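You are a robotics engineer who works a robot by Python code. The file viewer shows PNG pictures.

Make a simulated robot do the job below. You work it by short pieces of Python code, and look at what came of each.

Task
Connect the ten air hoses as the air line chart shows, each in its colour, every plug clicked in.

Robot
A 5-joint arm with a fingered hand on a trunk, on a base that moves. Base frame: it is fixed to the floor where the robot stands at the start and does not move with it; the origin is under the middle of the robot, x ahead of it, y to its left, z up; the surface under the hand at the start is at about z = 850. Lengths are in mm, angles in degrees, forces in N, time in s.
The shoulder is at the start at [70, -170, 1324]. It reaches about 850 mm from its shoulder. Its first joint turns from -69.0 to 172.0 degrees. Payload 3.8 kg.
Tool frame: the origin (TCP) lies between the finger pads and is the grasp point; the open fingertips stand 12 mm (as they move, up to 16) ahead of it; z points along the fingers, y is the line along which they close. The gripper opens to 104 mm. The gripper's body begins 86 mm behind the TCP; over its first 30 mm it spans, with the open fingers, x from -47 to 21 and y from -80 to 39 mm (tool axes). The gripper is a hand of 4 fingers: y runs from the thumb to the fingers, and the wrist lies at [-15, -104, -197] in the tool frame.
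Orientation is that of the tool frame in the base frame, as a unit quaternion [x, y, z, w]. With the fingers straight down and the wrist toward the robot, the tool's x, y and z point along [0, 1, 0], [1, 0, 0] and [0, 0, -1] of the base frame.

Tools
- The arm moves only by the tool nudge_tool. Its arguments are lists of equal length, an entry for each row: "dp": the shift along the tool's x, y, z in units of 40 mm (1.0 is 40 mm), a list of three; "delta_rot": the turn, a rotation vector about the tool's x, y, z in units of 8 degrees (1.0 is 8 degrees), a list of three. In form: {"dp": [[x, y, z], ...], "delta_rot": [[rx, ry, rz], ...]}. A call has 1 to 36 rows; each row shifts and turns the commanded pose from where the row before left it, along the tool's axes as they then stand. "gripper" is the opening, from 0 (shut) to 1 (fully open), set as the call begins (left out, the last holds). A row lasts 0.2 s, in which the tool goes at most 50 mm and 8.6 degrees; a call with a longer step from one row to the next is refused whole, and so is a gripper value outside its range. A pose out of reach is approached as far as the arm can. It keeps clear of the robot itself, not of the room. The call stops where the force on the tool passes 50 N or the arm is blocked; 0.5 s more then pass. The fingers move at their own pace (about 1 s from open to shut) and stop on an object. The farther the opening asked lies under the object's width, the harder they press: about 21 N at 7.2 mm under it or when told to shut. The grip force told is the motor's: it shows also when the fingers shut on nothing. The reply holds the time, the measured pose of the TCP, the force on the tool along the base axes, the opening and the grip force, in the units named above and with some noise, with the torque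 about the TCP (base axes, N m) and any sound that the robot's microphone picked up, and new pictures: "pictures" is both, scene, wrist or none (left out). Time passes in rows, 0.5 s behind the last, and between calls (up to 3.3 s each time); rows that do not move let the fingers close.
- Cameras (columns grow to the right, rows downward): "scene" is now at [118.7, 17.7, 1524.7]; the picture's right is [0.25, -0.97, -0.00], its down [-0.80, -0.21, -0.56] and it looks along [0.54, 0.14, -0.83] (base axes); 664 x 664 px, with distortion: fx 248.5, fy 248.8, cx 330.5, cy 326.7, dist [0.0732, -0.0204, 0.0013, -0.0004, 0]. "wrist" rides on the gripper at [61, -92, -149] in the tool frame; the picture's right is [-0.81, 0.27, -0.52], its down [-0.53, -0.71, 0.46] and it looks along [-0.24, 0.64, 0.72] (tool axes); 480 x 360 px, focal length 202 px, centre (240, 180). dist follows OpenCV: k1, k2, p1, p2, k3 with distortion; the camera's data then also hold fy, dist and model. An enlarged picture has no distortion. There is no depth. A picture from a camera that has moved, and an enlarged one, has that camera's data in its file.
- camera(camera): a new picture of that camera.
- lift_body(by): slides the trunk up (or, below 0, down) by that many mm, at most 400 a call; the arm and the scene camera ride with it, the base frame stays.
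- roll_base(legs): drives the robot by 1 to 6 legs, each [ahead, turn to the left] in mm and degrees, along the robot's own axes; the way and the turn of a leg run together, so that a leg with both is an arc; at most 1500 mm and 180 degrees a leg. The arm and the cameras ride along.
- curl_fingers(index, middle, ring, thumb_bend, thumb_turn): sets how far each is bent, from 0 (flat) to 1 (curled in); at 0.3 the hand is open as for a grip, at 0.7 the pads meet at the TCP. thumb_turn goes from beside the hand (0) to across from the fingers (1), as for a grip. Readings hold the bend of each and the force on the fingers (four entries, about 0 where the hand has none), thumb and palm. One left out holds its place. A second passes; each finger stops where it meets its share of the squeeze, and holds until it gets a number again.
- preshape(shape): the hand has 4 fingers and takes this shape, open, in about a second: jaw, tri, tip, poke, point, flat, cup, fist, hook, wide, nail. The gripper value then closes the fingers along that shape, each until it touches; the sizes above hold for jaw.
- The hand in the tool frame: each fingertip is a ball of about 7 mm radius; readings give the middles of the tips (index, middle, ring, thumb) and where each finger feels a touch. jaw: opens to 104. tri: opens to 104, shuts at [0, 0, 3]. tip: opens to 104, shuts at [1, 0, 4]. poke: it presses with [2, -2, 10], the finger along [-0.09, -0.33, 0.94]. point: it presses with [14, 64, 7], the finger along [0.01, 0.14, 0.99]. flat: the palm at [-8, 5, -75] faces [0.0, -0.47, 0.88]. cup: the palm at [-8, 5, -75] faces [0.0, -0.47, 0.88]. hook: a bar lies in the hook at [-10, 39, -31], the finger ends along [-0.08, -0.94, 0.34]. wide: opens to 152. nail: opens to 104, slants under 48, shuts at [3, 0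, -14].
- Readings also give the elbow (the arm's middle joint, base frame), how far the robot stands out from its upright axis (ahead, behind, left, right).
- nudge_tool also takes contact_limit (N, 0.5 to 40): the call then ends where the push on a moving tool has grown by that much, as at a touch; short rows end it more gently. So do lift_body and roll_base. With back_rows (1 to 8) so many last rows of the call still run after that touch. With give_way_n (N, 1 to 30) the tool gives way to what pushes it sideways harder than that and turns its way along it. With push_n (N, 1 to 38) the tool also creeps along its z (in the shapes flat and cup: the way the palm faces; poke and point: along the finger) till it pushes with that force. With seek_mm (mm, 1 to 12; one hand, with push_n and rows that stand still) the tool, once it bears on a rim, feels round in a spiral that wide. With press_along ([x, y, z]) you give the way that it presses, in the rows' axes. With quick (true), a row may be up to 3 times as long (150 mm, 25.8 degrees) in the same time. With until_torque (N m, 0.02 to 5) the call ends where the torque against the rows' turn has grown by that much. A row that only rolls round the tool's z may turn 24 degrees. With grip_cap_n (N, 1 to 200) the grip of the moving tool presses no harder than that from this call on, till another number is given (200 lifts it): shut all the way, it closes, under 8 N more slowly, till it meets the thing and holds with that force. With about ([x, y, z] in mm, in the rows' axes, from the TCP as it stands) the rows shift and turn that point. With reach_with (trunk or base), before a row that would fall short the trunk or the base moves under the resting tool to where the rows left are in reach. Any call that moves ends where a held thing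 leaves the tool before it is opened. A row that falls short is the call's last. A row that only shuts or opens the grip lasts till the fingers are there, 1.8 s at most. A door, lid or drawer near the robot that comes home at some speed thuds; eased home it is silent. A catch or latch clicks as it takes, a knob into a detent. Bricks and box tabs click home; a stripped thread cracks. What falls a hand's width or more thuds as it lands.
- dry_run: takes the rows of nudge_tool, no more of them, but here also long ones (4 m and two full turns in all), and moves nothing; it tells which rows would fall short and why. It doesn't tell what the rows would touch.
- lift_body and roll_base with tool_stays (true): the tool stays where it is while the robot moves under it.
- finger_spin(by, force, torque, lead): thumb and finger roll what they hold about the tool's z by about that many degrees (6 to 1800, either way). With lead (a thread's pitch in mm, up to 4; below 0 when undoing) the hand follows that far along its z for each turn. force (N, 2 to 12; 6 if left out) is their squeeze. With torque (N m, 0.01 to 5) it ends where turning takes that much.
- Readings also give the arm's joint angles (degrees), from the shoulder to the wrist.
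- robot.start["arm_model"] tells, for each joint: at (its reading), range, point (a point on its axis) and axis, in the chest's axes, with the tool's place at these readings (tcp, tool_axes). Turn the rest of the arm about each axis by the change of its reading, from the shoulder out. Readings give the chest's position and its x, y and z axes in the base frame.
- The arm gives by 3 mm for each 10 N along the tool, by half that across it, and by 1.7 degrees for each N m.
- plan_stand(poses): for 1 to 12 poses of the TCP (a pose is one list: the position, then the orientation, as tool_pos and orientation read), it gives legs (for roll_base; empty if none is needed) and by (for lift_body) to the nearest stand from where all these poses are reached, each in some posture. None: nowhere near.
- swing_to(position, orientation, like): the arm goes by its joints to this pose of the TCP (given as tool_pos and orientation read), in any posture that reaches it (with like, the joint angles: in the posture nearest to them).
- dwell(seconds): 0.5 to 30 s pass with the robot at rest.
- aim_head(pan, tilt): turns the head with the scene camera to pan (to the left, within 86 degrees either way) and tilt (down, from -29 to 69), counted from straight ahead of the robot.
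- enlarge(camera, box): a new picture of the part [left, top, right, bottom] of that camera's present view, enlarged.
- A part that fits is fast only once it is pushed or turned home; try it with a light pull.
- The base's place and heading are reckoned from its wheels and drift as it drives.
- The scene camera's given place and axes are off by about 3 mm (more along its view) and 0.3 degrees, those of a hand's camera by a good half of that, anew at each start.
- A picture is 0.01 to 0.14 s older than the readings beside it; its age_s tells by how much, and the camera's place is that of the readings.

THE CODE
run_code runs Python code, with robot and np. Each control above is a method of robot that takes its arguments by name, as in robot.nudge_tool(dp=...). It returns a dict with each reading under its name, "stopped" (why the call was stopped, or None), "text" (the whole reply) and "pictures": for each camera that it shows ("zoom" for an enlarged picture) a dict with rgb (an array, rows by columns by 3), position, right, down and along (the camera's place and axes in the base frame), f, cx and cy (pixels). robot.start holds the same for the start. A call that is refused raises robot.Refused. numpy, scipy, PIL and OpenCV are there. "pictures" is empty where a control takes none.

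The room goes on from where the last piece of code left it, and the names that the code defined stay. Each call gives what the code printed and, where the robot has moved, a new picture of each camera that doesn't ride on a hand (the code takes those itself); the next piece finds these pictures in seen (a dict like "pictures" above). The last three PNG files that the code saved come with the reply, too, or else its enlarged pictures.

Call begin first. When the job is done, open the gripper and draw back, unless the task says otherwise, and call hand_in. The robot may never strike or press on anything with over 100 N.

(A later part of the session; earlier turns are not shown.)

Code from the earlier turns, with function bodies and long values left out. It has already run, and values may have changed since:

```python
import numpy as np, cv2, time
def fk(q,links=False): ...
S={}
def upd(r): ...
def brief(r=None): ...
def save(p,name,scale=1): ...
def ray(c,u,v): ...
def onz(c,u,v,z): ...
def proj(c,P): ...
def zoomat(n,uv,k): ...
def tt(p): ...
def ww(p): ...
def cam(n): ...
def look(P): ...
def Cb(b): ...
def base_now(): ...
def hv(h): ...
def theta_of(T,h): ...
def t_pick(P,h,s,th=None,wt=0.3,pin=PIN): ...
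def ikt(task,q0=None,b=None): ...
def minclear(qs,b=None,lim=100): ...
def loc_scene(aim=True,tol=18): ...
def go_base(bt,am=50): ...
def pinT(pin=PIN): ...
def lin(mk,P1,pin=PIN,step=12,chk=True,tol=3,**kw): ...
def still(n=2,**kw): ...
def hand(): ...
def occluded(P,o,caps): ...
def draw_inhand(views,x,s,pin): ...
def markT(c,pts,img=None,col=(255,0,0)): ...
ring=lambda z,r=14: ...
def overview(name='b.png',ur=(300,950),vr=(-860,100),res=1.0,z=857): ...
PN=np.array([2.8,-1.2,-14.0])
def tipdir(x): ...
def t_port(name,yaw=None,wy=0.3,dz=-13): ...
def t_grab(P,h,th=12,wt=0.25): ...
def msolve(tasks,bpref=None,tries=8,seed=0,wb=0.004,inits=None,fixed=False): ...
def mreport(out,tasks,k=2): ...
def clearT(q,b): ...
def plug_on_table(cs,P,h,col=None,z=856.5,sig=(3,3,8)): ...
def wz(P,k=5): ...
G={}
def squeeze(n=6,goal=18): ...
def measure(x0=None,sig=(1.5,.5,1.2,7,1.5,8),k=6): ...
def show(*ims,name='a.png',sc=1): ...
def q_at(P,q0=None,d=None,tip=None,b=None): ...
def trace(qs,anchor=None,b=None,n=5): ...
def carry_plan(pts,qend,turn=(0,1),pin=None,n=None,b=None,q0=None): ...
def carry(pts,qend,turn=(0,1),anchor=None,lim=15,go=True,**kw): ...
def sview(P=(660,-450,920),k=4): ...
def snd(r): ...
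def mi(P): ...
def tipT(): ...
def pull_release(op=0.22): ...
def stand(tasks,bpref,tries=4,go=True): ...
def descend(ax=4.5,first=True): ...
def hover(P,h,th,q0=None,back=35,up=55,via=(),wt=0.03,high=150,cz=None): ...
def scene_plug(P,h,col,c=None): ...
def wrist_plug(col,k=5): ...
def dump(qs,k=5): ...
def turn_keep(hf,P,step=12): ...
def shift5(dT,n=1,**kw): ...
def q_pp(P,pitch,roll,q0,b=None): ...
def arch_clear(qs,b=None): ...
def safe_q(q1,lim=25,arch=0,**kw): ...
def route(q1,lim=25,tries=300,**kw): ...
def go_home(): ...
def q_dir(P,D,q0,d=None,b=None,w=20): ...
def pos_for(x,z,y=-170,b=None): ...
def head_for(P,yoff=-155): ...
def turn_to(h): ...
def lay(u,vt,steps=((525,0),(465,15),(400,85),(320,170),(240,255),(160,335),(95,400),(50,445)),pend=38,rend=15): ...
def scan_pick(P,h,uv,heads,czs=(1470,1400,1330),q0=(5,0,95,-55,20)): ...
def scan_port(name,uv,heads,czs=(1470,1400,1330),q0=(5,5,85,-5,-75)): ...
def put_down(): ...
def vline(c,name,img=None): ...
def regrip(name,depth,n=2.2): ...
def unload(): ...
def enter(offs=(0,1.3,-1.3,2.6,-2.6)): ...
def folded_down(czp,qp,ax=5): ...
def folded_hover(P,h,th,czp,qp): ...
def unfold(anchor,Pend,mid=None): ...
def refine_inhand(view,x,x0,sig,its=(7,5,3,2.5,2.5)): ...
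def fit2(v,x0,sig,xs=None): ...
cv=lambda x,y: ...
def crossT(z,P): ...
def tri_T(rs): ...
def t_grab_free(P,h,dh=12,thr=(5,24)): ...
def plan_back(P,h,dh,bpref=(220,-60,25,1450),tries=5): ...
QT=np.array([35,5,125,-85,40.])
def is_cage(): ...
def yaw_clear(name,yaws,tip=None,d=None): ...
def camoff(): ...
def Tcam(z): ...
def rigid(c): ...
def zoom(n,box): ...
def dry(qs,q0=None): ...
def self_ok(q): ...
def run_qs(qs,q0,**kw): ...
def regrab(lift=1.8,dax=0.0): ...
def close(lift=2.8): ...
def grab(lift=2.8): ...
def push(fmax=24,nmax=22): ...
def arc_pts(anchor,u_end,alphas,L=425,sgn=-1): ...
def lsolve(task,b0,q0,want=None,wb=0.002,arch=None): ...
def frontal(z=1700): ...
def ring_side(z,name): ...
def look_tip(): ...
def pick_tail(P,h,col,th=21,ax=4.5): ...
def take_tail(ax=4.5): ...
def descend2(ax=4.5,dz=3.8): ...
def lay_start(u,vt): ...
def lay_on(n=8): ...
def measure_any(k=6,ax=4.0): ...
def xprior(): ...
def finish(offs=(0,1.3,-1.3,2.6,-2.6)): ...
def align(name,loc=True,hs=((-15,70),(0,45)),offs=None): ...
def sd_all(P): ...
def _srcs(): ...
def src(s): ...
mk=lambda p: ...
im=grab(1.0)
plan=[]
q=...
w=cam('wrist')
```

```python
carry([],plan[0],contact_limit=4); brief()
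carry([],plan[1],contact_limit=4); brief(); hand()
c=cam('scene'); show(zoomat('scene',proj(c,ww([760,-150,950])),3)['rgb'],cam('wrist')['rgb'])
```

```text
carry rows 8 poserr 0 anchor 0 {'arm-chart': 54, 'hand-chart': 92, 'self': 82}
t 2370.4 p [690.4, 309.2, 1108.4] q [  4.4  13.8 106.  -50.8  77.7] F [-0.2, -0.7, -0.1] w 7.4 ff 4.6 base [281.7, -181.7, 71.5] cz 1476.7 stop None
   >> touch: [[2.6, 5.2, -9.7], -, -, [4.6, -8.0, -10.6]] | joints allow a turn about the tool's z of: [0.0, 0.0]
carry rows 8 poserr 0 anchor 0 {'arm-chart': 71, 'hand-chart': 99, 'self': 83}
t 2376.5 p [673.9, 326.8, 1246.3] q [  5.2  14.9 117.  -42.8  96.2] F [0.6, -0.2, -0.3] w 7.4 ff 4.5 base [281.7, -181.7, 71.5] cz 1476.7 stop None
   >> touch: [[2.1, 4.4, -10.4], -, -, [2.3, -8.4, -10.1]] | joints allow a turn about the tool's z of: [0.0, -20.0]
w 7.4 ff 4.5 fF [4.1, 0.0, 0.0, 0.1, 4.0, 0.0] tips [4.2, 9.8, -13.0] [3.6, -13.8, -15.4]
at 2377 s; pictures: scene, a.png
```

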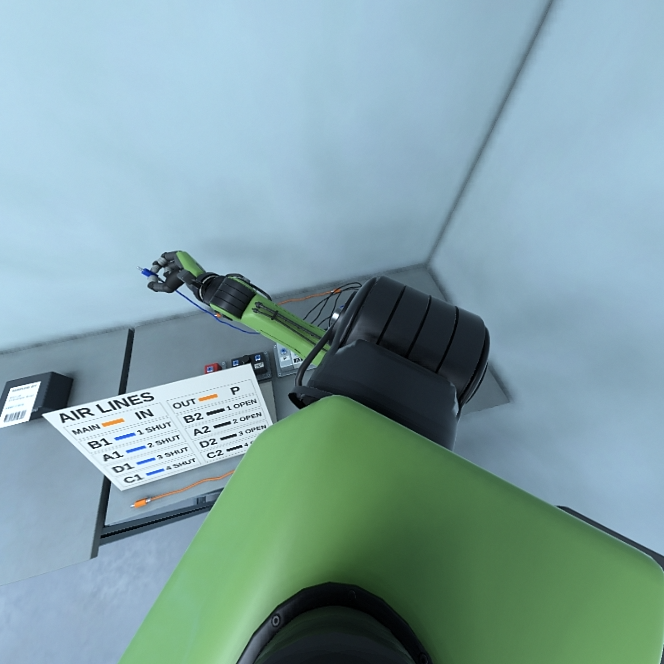

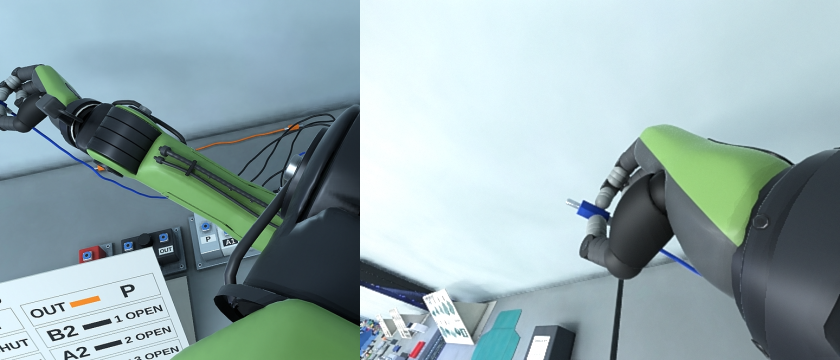

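```python
still(3,gripper=0.0,grip_cap_n=11)
carry([],plan[2],contact_limit=4); brief(); upd(robot.dwell(seconds=1.5))
c=cam('scene'); i1=zoomat('scene',proj(c,ww([740,-50,1000])),2.5)['rgb']
carry([],plan[3]); carry([],plan[4]); upd(robot.dwell(seconds=1.5)); hand()
c=cam('scene'); show(i1,zoomat('scene',proj(c,ww([680,-50,1150])),2)['rgb'])
```

```text
carry rows 8 poserr 0 anchor 0 {'self': 87}
t 2383.1 p [660.6, 324.7, 1377.6] q [ 12.   15.3 126.7 -46.7 109.5] F [0.4, 0.2, 0.4] w 7.6 ff 5.1 base [281.7, -181.7, 71.5] cz 1476.7 stop None
   >> touch: [[1.1, 4.2, -8.5], -, -, [2.7, -8.2, -9.3]] | joints allow a turn about the tool's z of: [0.0, 0.0]
carry rows 10 poserr 0 anchor 0 {'arm-chart': 77, 'self': 74}
carry rows 9 poserr 0 anchor 0 {'arm-chart': 77, 'self': 81}
w 7.6 ff 4.9 fF [5.4, 0.0, 0.0, 0.1, 5.3, 0.1] tips [4.4, 8.7, -13.5] [3.6, -13.8, -15.4]
at 2391 s; pictures: scene, a.png
```

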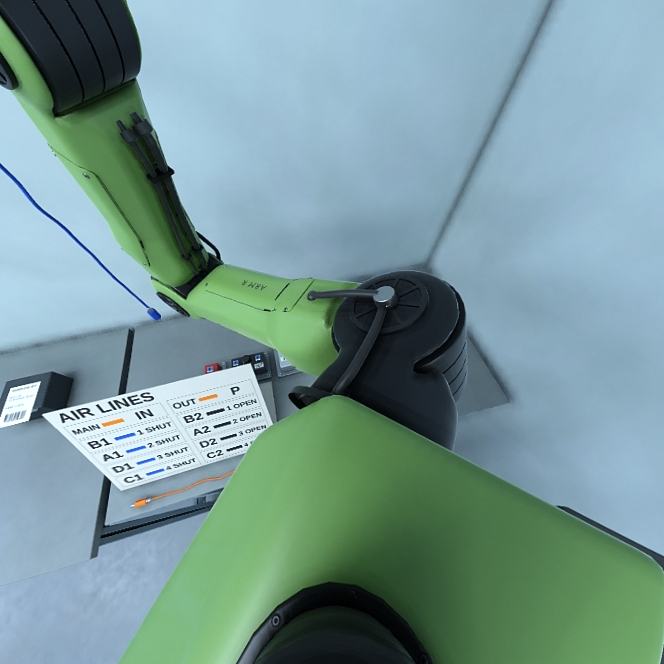

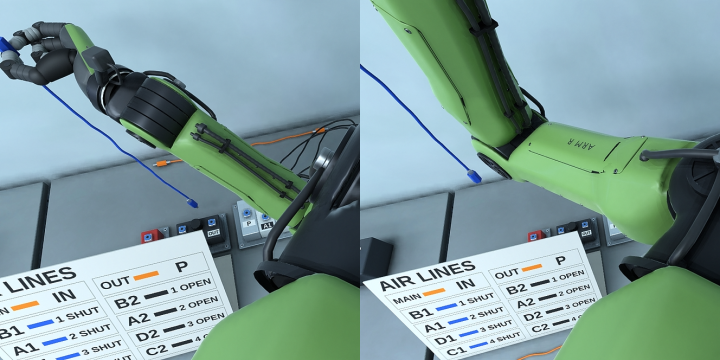

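```python
frontal()
go_base((-65,-305,-26))
upd(robot.dwell(seconds=1))
loc_scene(); hand(); print(is_cage())
c=cam('scene'); show(zoomat('scene',proj(c,ww([520,-450,900])),2)['rgb'])
```

```text
[ 67.71   1.85 120.53 -92.24  92.  ] 0 zmin 1689 upmin 0.99 {}
w 7.5 ff 5.0 fF [5.3, 0.0, 0.1, 0.0, 5.1, 0.1] tips [4.4, 8.7, -13.5] [2.2, -13.0, -14.6]
legs [[0.0, -42.0], [-253.0, 0.0], [0.0, -32.0]]
base [ -65.58 -304.37  -25.75 1476.83]
frame: n 5 shift [-1.65  2.17 -0.03  0.19] rms 0.05
w 6.8 ff 5.1 fF [4.3, 0.0, 0.0, 0.0, 3.8, 0.0] tips [4.4, 8.7, -13.5] [3.6, -13.3, -15.0]
True
at 2404 s; pictures: scene, a.png
```

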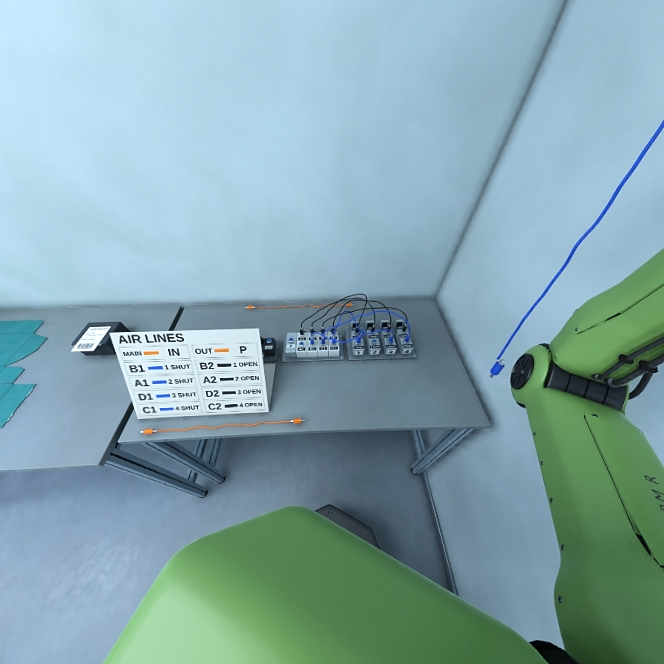

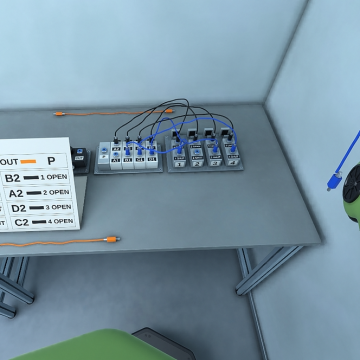

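```python
lay_start(402,-745)
c=cam('scene'); show(zoomat('scene',proj(c,ww([420,-700,900])),3)['rgb'])
```

```text
0 620 [ 25.47  10.31 124.72 -52.06 109.95] 0.0 [-0.  0.  1.] {'hand-wall': 63, 'self': 64}
0 492 [ 10.27  10.61 114.43 -26.35 111.11] 0.0 [ 0. -0.  1.] {'hand-wall': 62, 'self': 67}
50 468 [  5.03   1.25 114.65 -17.74  94.55] 0.0 [-0.    0.14  0.99] {'self': 30}
carry rows 14 poserr 0 anchor 0 {'hand-wall': 63, 'self': 63}
carry rows 8 poserr 0 anchor 0 {'hand-wall': 63, 'self': 64}
at 2415 s; pictures: scene, a.png
```

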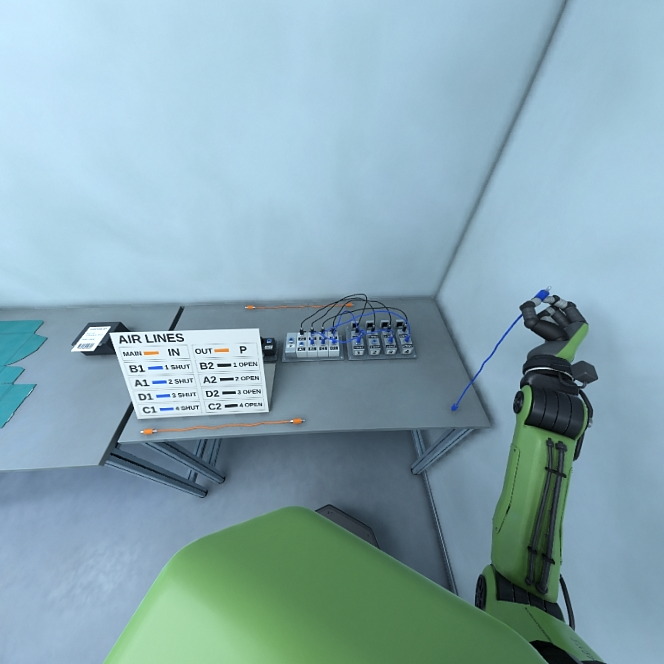

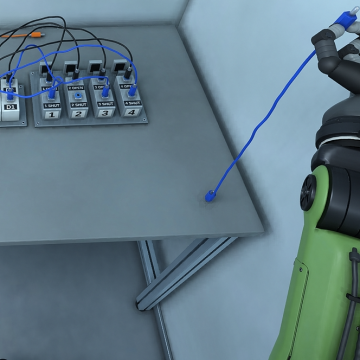

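```python
lay_on(9)
print(pinT(PN),S['q'],base_now())
c=cam('scene'); show(zoomat('scene',proj(c,ww([420,-520,860])),2.5)['rgb'],cam('wrist')['rgb'])
```

```text
carry rows 5 poserr 0 anchor 0 {'hand-wall': 74, 'self': 30}
carry rows 5 poserr 0 anchor 0 {'self': 32}
carry rows 5 poserr 0 anchor 0 {'self': 45}
carry rows 5 poserr 0 anchor 0 {'self': 50}
carry rows 5 poserr 0 anchor 0 {'self': 41}
carry rows 5 poserr 0 anchor 0 {'self': 22}
carry rows 5 poserr 0 anchor 0 {'self': 13}
carry rows 5 poserr 0 anchor 0 {'self': 7}
carry rows 5 poserr 0 anchor 0 {'self': 7}
carry rows 5 poserr 0 anchor 0 {'hand-table': 61, 'self': 17}
w 6.8 ff 5.1 fF [4.1, 0.0, 0.0, 0.0, 4.0, 0.1] tips [4.4, 8.7, -13.5] [3.6, -13.3, -15.0]
[ 401.74 -296.73  920.51] [ -9.    1.2  97.4 -50.5  15.1] [ -64.96 -305.63   20.43 1477.56]
at 2444 s; pictures: scene, a.png
```

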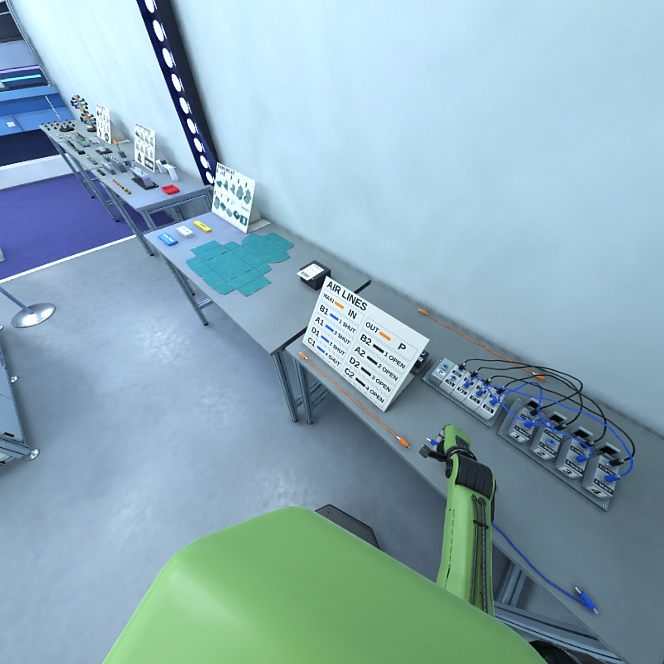

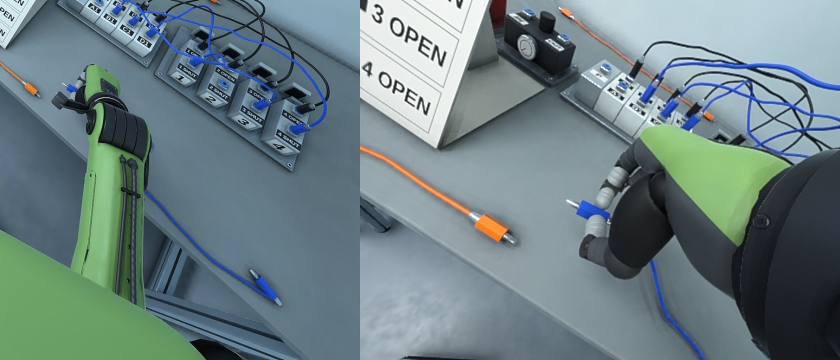

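```python
look([420,-700,857]); c=cam('scene'); z=zoomat('scene',proj(c,ww([410,-720,857])),6)
show(z['rgb']); 
print(z['rgb'].shape)
```

```text
(664, 664, 3)
at 2446 s; pictures: scene, a.png
```

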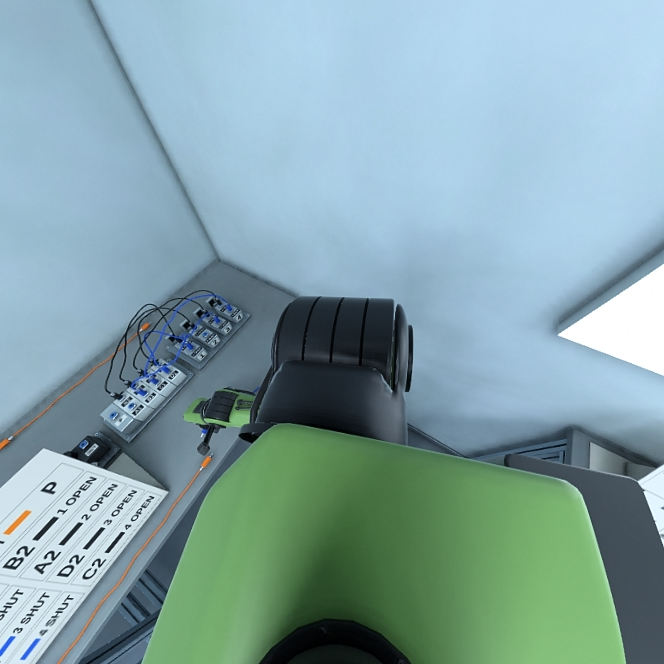

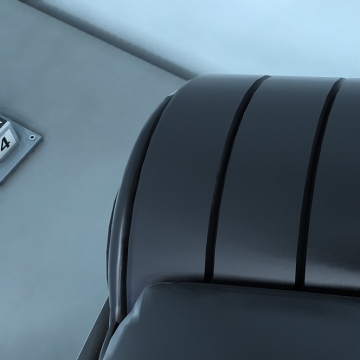

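```python
src('look loc_scene')
r=upd(robot.aim_head(pan=0,tilt=60)); c=cam('scene'); z=zoomat('scene',proj(c,ww([410,-720,857])),6)
save(z,'a.png')
```

```text
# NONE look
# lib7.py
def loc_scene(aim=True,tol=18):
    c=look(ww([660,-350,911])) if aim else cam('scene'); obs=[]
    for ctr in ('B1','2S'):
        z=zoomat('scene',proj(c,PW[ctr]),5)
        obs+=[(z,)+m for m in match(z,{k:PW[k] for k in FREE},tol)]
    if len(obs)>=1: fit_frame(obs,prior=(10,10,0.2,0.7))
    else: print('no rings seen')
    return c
at 2448 s; pictures: scene, a.png
```

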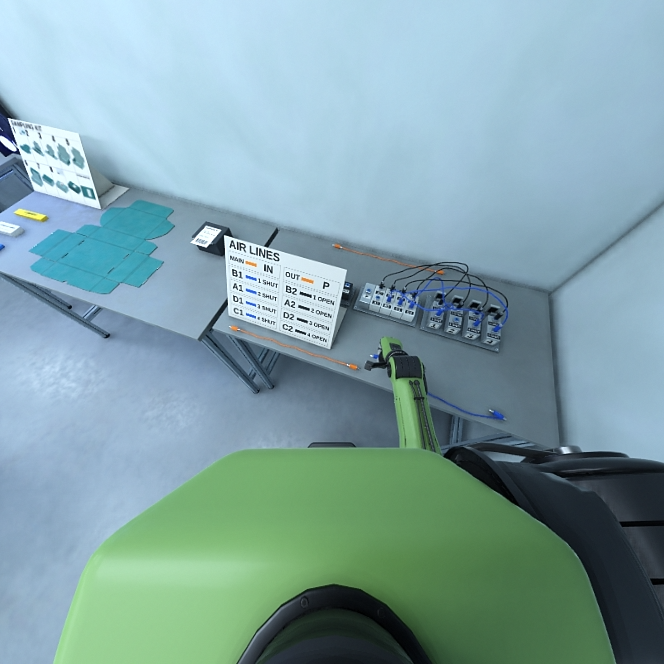

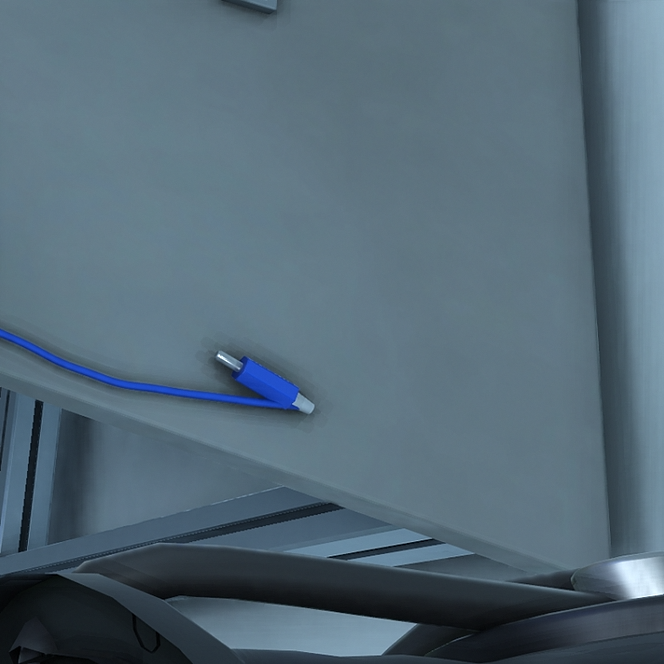

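```python
lay(402,-745,steps=((130,425),(205,385),(275,335),(335,285),(380,235),(420,190),(470,150),(540,120),(600,110)))
upd(robot.dwell(seconds=2)); hand()
c=look(ww([660,-350,911])); z=zoomat('scene',proj(c,ww([402,-635,1000])),4); save(z,'a.png')
```

```text
carry rows 5 poserr 0 anchor 0 {'hand-table': 73, 'self': 15}
carry rows 5 poserr 0 anchor 0 {'self': 5}
carry rows 5 poserr 0 anchor 0 {'self': 6}
carry rows 5 poserr 0 anchor 0 {'self': 14}
carry rows 5 poserr 0 anchor 0 {'self': 25}
carry rows 5 poserr 0 anchor 0 {'self': 38}
carry rows 5 poserr 0 anchor 0 {'self': 49}
carry rows 5 poserr 0 anchor 0 {'self': 35}
carry rows 5 poserr 0 anchor 0 {'self': 33}
w 6.8 ff 5.0 fF [4.9, 0.1, 0.0, 0.0, 4.9, 0.2] tips [4.4, 8.7, -13.5] [3.4, -12.9, -15.4]
at 2475 s; pictures: scene, a.png
```

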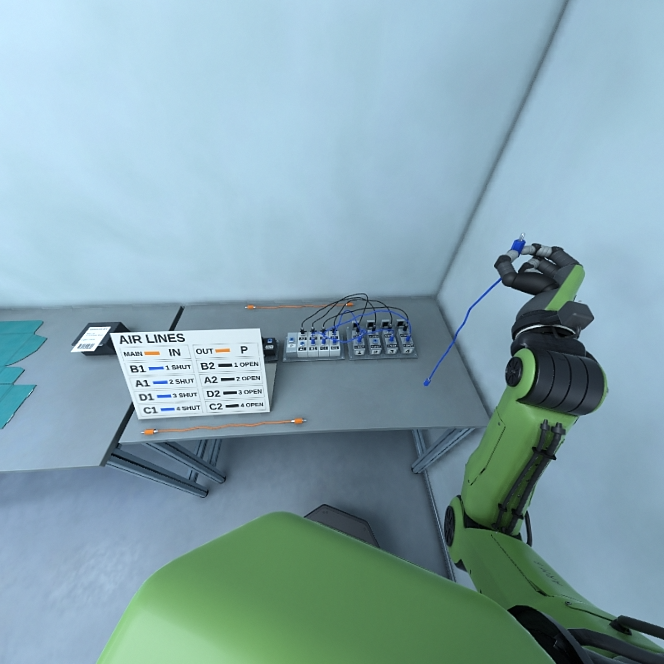

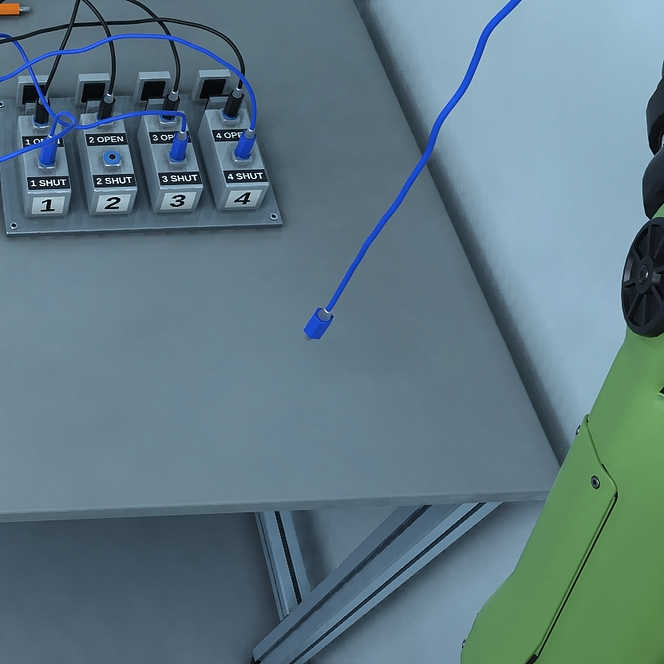

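```python
Ph=pinT(PN); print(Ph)
for L in (440,455,470):
    print(L,tt(onz(z,319,325,Ph[2]-L)))
src('head_for')
print(ray(z,319,325))
```

```text
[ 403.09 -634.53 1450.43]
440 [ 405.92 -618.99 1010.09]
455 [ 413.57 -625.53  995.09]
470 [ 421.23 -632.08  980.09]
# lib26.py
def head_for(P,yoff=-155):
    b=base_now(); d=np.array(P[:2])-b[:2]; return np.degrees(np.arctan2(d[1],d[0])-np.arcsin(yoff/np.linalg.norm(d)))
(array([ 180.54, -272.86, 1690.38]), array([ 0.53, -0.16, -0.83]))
at 2475 s; pictures: none, as the robot has not moved
```

```python
open('/workdir/runs/start0/lib54.py','w').write('''
def lay_a(u,vt):
    q=np.array([5,20,122,-35,100.]); qs_=[]
    for X,H,a in ((0,600,0),(0,500,0),(65,480,5),(115,466,10)):
        q,e,d=q_dir(np.array([u,vt+X,850.+H]),[0,np.sin(np.radians(a)),np.cos(np.radians(a))],q,d=G['d'],w=8); qs_.append(q); print(X,H,q,e,d,minclear([q]))
    carry([],qs_[0]); carry([],qs_[1]); upd(robot.dwell(seconds=2)); G['lay']=(u,vt)
    lay(u,vt,steps=((480,65),(464,118),(442,168),(412,215)))
def lay_b(n=6):
    u,vt=G['lay']; lay(u,vt,steps=((378,255),(335,298),(275,346),(205,392),(130,430),(70,452))[:n]); hand()
''')
exec(open('/workdir/runs/start0/lib54.py').read())
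turn_to(-26)
lay_a(412,-745)
c=cam('scene'); z=zoomat('scene',proj(c,ww([412,-700,870])),5); save(z,'a.png')
```

```text
0 600 [ 23.86   8.9  121.89 -47.54 108.78] 0.0 [0. 0. 1.] {'hand-wall': 63, 'self': 56}
0 500 [ 12.51   8.99 113.7  -27.87 109.43] 0.0 [-0. -0.  1.] {'hand-wall': 62, 'self': 59}
65 480 [  6.44  -3.8  116.46 -22.27  92.18] 0.0 [-0.    0.09  1.  ] {'self': 9}
115 466 [  0.9  -17.38 115.89 -12.66  73.92] 0.0 [0.   0.17 0.98] {'self': -20}
carry rows 5 poserr 0 anchor 0 {'hand-wall': 63, 'self': 41}
carry rows 6 poserr 0 anchor 0 {'hand-wall': 63, 'self': 54}
carry rows 5 poserr 0 anchor 0 {'hand-wall': 93, 'self': 41}
carry rows 5 poserr 0 anchor 0 {'self': 42}
carry rows 5 poserr 0 anchor 0 {'self': 47}
carry rows 5 poserr 0 anchor 0 {'self': 51}
at 2493 s; pictures: scene, a.png
```

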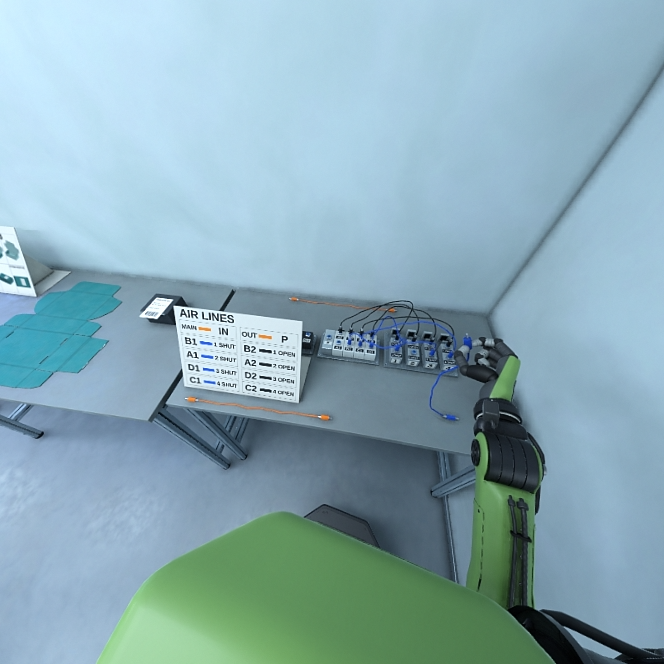

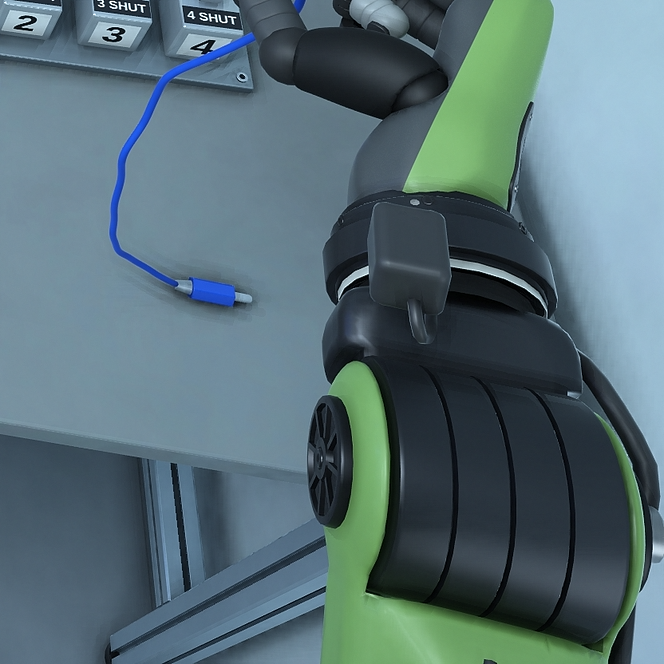

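```python
lay_b(6)
print(pinT(PN),S['q'],base_now())
r=upd(robot.aim_head(pan=0,tilt=60)); c=cam('scene'); z=zoomat('scene',proj(c,ww([410,-500,857])),3); show(z['rgb'],cam('wrist')['rgb'])
q,e=ikt(t_pick(np.array([408,-292,875.]),90,1,15,wt=0.03,pin=PN),S['q']); print(q,e,minclear([q]))
for cz in (1478,1440,1400):
    b=base_now(); b[3]=cz
    q,e=ikt(t_pick(np.array([408,-292,858.]),90,1,15,wt=0.03,pin=PN),S['q'],b); T=Cb(b)@fk(q); print(cz,q,e,theta_of(T,180),minclear([q],b))
```

```text
carry rows 5 poserr 0 anchor 0 {'self': 32}
carry rows 5 poserr 0 anchor 0 {'self': 25}
carry rows 5 poserr 0 anchor 0 {'self': 14}
carry rows 5 poserr 0 anchor 0 {'self': 10}
carry rows 5 poserr 0 anchor 0 {'self': 11}
carry rows 5 poserr 0 anchor 0 {'hand-table': 61, 'self': 26}
w 7.0 ff 5.5 fF [5.0, 0.1, 0.0, 0.0, 4.8, 0.0] tips [4.4, 8.7, -13.5] [3.4, -12.9, -15.4]
[ 409.13 -294.95  920.4 ] [ -7.6   1.4  96.  -50.4  15.2] [ -65.56 -303.73   20.46 1475.56]
[ -7.13   1.39  85.17 -38.54  26.18] 0.0009435177782409895 {'hand-table': 16, 'self': 33}
1478 [ -5.96   1.31  79.87 -34.39  26.13] 0.0013465180479178324 2.470292291900525e-05 {'hand-table': -1, 'self': 32}
1440 [ -8.02   1.45  89.89 -42.39  26.22] 0.0011296019997027664 -2.07775066805686e-05 {'hand-table': -1, 'self': 33}
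1400 [ -9.19   1.6   99.17 -50.53  26.28] 0.004427673632402169 -8.150836019549872e-05 {'hand-table': -1, 'self': 30}
at 2510 s; pictures: scene, a.png
```

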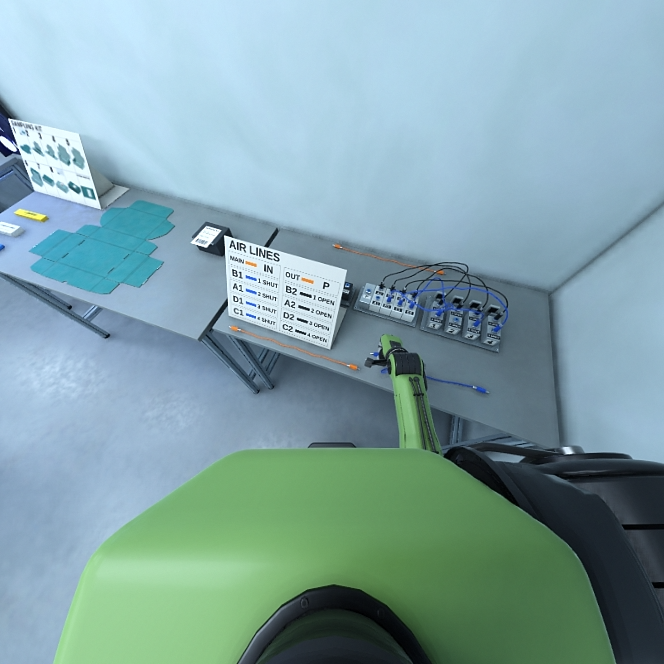

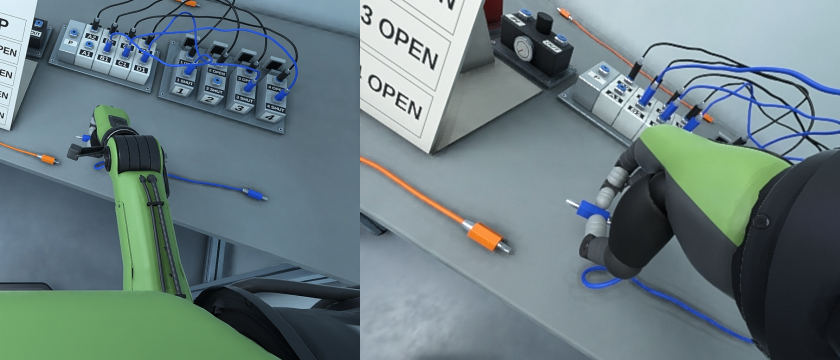

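```python
w=cam('wrist'); z1=zoom('wrist',[190,190,370,325]); z2=zoomat('scene',proj(c,ww([400,-330,870])),7)
show(z1['rgb'],z2['rgb'])
for uv in ((255,193),(165,178),(98,167)): print(tt(onz(z,uv[0]*664/360,uv[1]*664/360,855)))
```

```text
[ 437.95 -634.61  854.66]
[ 406.99 -460.32  854.66]
[ 382.78 -326.11  854.66]
at 2510 s; pictures: a.png
```

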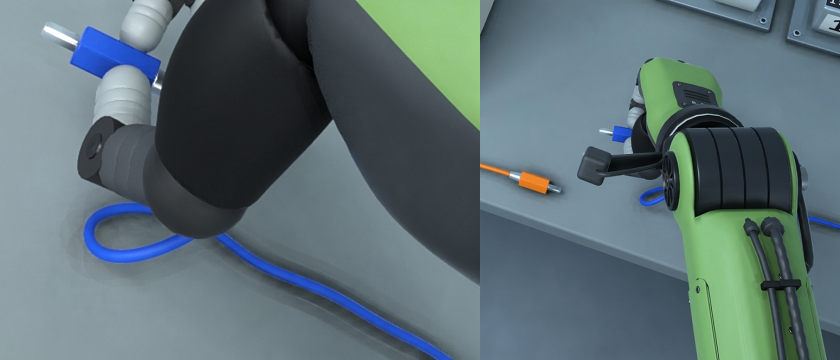

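```python
open('/workdir/runs/start0/lib54.py','w').write('''
def lay_a(u,vt,start=True):
    q=np.array([5,20,122,-35,100.]); qs_=[]
    for X,H in ((0,600),(0,500)):
        q,e,d=q_dir(np.array([u,vt+X,850.+H]),[0,0,1],q,d=G['d'],w=8); qs_.append(q); print(X,H,q,e,d,minclear([q]))
        if e>3 or q[1]<-7: raise RuntimeError('lay start')
    carry([],qs_[0]); carry([],qs_[1]); upd(robot.dwell(seconds=2)); G['lay']=(u,vt)
    lay(u,vt,steps=((480,58),(462,98),(440,122),(412,150)))
def lay_b(n=6):
    u,vt=G['lay']; lay(u,vt,steps=((378,185),(335,232),(275,293),(205,360),(130,418),(70,452))[:n]); hand()
''')
exec(open('/workdir/runs/start0/lib54.py').read())
lay(408,-745,steps=((130,425),(205,385),(275,335),(335,285),(380,235),(420,190),(470,150),(540,120),(600,110)))
turn_to(-26); lay_a(405,-745)
c=look(ww([660,-350,911])); z=zoomat('scene',proj(c,ww([412,-700,870])),5); save(z,'a.png')
```

```text
carry rows 5 poserr 0 anchor 0 {'hand-table': 73, 'self': 20}
carry rows 5 poserr 0 anchor 0 {'self': 9}
carry rows 5 poserr 0 anchor 0 {'self': 8}
carry rows 5 poserr 0 anchor 0 {'self': 16}
carry rows 5 poserr 0 anchor 0 {'self': 28}
carry rows 5 poserr 0 anchor 0 {'self': 41}
carry rows 5 poserr 0 anchor 0 {'self': 46}
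carry rows 5 poserr 0 anchor 0 {'self': 40}
carry rows 5 poserr 0 anchor 0 {'self': 31}
0 600 [ 23.35   9.02 122.85 -47.99 108.92] 0.0 [ 0. -0.  1.] {'hand-wall': 63, 'self': 56}
0 500 [ 11.85   9.14 114.62 -28.12 109.59] 0.0 [-0. -0.  1.] {'hand-wall': 62, 'self': 60}
carry rows 5 poserr 0 anchor 0 {'hand-wall': 63, 'self': 36}
carry rows 6 poserr 0 anchor 0 {'hand-wall': 63, 'self': 57}
carry rows 5 poserr 0 anchor 0 {'hand-wall': 87, 'self': 40}
carry rows 5 poserr 0 anchor 0 {'self': 40}
carry rows 5 poserr 0 anchor 0 {'self': 44}
carry rows 5 poserr 0 anchor 0 {'self': 51}
at 2552 s; pictures: scene, a.png
```

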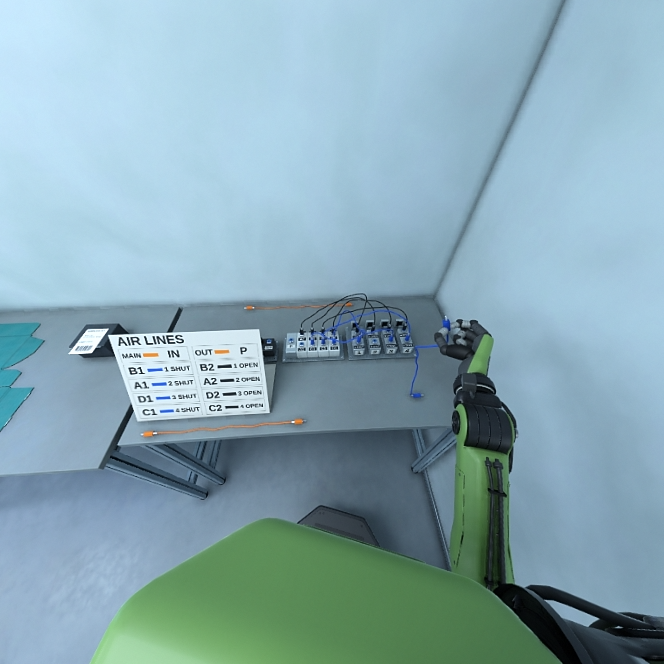

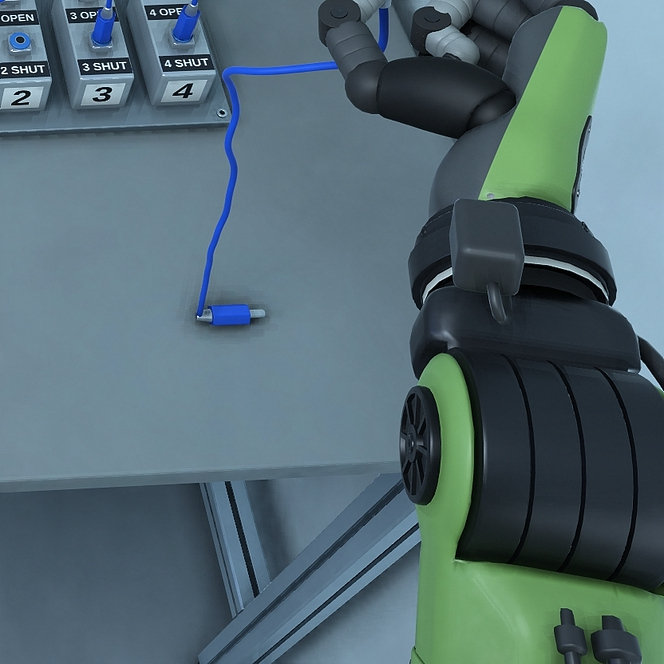

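```python
print(tt(onz(z,230,314,856.5)),tt(onz(z,264,313,856.5)))
vt=tt(onz(z,264,313,856.5))[1]
for H,X in ((378,185),(335,232),(275,293),(205,360),(130,418),(70,445)):
    P=np.array([412,vt+X,850.+H]); f=np.clip((470-H)/380,0,1); b=base_now(); b[2]=head_for(P)
    q,e=q_pp(P,96+(38-96)*f,92+(15-92)*f,S['q'],b); print(P,b,q,round(e,1),minclear([q],b))
```

```text
[ 435.83 -636.84  856.16] [ 435.38 -660.73  856.16]
[ 412.   -475.73 1228.  ] [ -64.14 -304.24   -1.97 1475.86] [-14.7    7.4  133.61 -36.95  73.36] 0.0 {'self': 34}
[ 412.   -428.73 1185.  ] [ -64.14 -304.24    3.71 1475.86] [-17.55   6.71 132.55 -39.6   64.64] 0.0 {'self': 25}
[ 412.   -367.73 1125.  ] [ -64.14 -304.24   11.23 1475.86] [-18.7    5.07 128.63 -43.7   52.49] 0.0 {'self': 15}
[ 412.   -300.73 1055.  ] [ -64.14 -304.24   19.42 1475.86] [-16.34   3.23 120.64 -48.75  38.3 ] 0.0 {'self': 10}
[ 412.   -242.73  980.  ] [ -64.14 -304.24   26.2  1475.86] [-10.38   1.75 107.69 -53.2   23.11] 0.0 {'self': 25}
[ 412.   -215.73  920.  ] [ -64.14 -304.24   29.2  1475.86] [ -5.74   1.1   94.29 -50.56  15.  ] 0.0 {'hand-table': 61, 'hand-chart': 65, 'self': 32}
at 2552 s; pictures: none, as the robot has not moved
```

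```python
lay(410,vt,steps=((378,185),(335,232),(275,293),(205,360)))
lay(420,vt,steps=((130,418),(70,448))); hand()
r=upd(robot.aim_head(pan=-10,tilt=60)); c=cam('scene'); z=zoomat('scene',proj(c,ww([410,-420,857])),3); show(z['rgb'],cam('wrist')['rgb'])
for hd in (29,25,20,15):
    b=base_now(); b[2]=hd
    q,e=ikt(t_pick(np.array([425,-210,858.]),90,1,15,wt=0.03,pin=PN),S['q'],b); T=Cb(b)@fk(q); print(hd,q,e,theta_of(T,180),minclear([q],b))
```

```text
carry rows 5 poserr 0 anchor 0 {'self': 34}
carry rows 5 poserr 0 anchor 0 {'self': 24}
carry rows 5 poserr 0 anchor 0 {'self': 16}
carry rows 5 poserr 0 anchor 0 {'self': 9}
carry rows 5 poserr 0 anchor 0 {'self': 11}
carry rows 5 poserr 0 anchor 0 {'hand-table': 61, 'hand-chart': 63, 'self': 32}
w 6.1 ff 5.0 fF [3.9, 0.0, 0.0, 0.1, 3.8, 0.0] tips [3.2, 9.7, -13.7] [2.5, -13.1, -14.9]
29 [ -2.96   1.56  74.74 -29.15  37.46] 0.2388783154361357 0.006879023372593837 {'hand-table': -1, 'hand-chart': 75, 'self': 33}
25 [ -0.87  -1.73  72.68 -29.42  31.89] 0.2226662873227509 0.005158779316956024 {'hand-table': -1, 'hand-chart': 75, 'self': 20}
20 [  1.49  -5.7   69.71 -29.29  25.41] 0.2101800681790401 0.0036767916113990147 {'hand-table': -1, 'hand-chart': 75, 'self': 5}
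15 [  3.61  -9.5   66.34 -28.75  19.4 ] 0.20362327270466685 0.002609029989019237 {'hand-table': -1, 'hand-chart': 75, 'self': -8}
at 2570 s; pictures: scene, a.png
```

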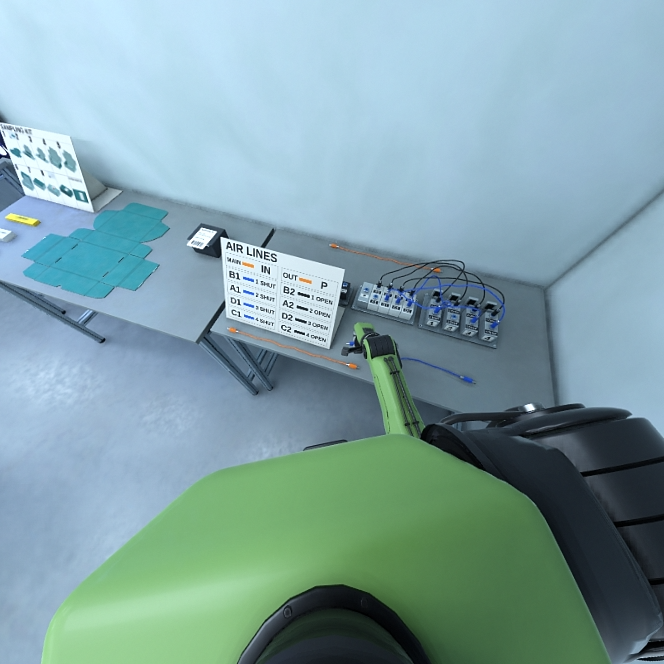

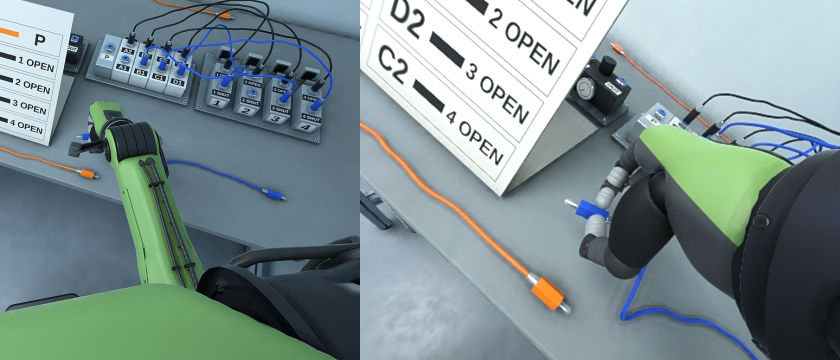

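```python
G.update(h=90,th=0); G['mk']=lambda p:t_pick(p,90,1,0,wt=0.03,pin=PN)
lin(G['mk'],np.array([427,-205,880.]),pin=PN,step=8,tol=5); brief()
lin(G['mk'],np.array([427,-205,859.5]),pin=PN,step=2,contact_limit=1.5,chk=False,tol=6); brief(); print(pinT(PN))
still(6,gripper=0.25)
lin(G['mk'],pinT(PN)+[0,0,25],pin=PN,step=6,chk=False,tol=6)
lin(G['mk'],pinT(PN)+[0,-25,50],pin=PN,tol=6); hand()
G['P']=np.array([427,-200,856.5]); w=cam('wrist')
try: im=wrist_plug('blue'); show(w['rgb'],im)
except Exception as ex: print(ex); show(w['rgb'])
```

```text
t 2572.9 p [470.8, -14.9, 866.6] q [ -3.8   1.3  80.3 -33.8  37.7] F [-0.4, 0.9, -0.2] w 6.1 ff 4.6 base [57.2, -307.6, 52.6] cz 1477.3 stop None
   >> touch: [[3.1, 5.2, -10.5], -, -, [3.4, -7.5, -9.4]] | joints allow a turn about the tool's z of: [0.0, 0.0]
t 2575.7 p [472.4, -12.7, 848.6] q [ -2.5   1.2  75.3 -30.1  37.6] F [0.5, -0.2, 0.0] w 7.1 ff 5.8 base [57.2, -307.6, 52.6] cz 1477.3 stop stopped in row 11: the force on the tool changed by as much as was asked; the commanded pose now lies on the row's line, as far along as the tool got
   >> touch: [[1.8, 4.7, -9.9], -, -, [1.9, -7.9, -9.6]] | joints allow a turn about the tool's z of: [0.0, 0.0] | stopped in row 11: the force on the tool changed by as much as was asked; the commanded pose now lies on the row's line, as far along as the tool got
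[ 429.51 -203.72  862.23]
w 25.9 ff 0.1 fF [0.1, 0.1, 0.0, 0.0, 0.0, 0.1] tips [2.7, 19.9, -14.1] [2.6, -20.8, -15.9]
wrist plug [ 429.89 -197.26  856.5 ] 110.0 0.55 moved [2.89 2.74 0.  ]
at 2581 s; pictures: scene, a.png
```

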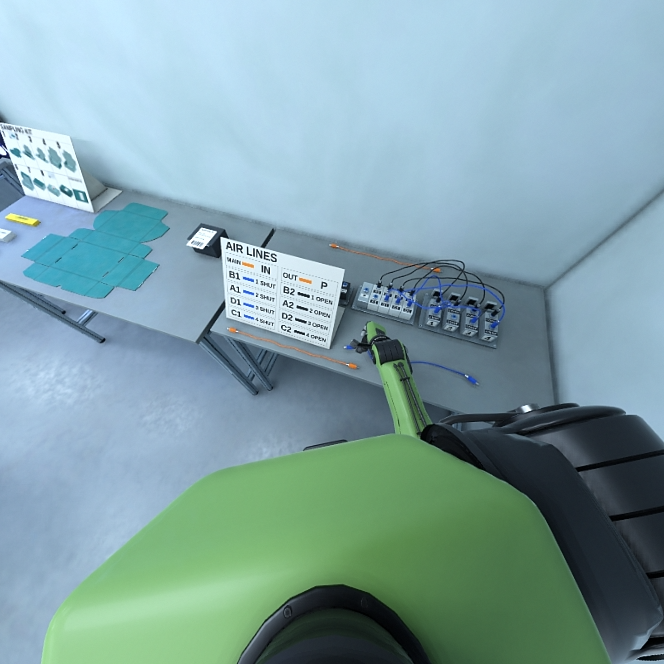

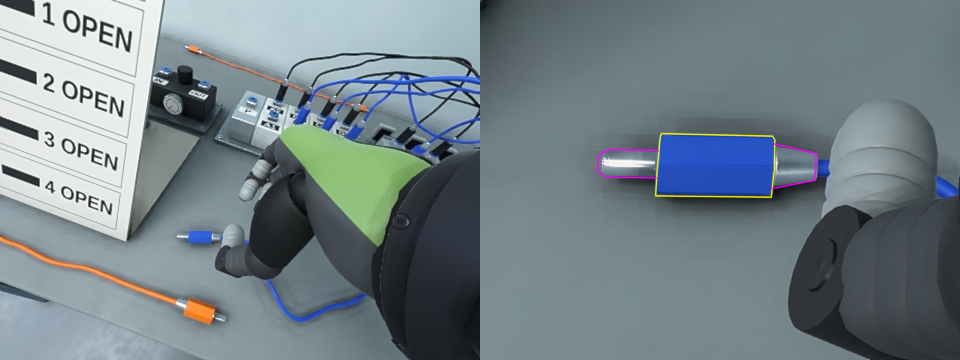

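```python
BLUE=(G['P'].copy(),G['h'])
lin(G['mk'],pinT(PN)+[0,-20,90],pin=PN,tol=8)
route(np.array(QT,float)); print(S['q'])
turn_to(0)
c=loc_scene()
overview('b.png',ur=(300,960),vr=(-860,320),res=1.0)
```

```text
[ 35.1   5.1 125.2 -85.4  40.1]
frame: n 4 shift [-0.06  0.22 -0.04  0.  ] rms 0.07
at 2589 s; pictures: scene, b.png
```

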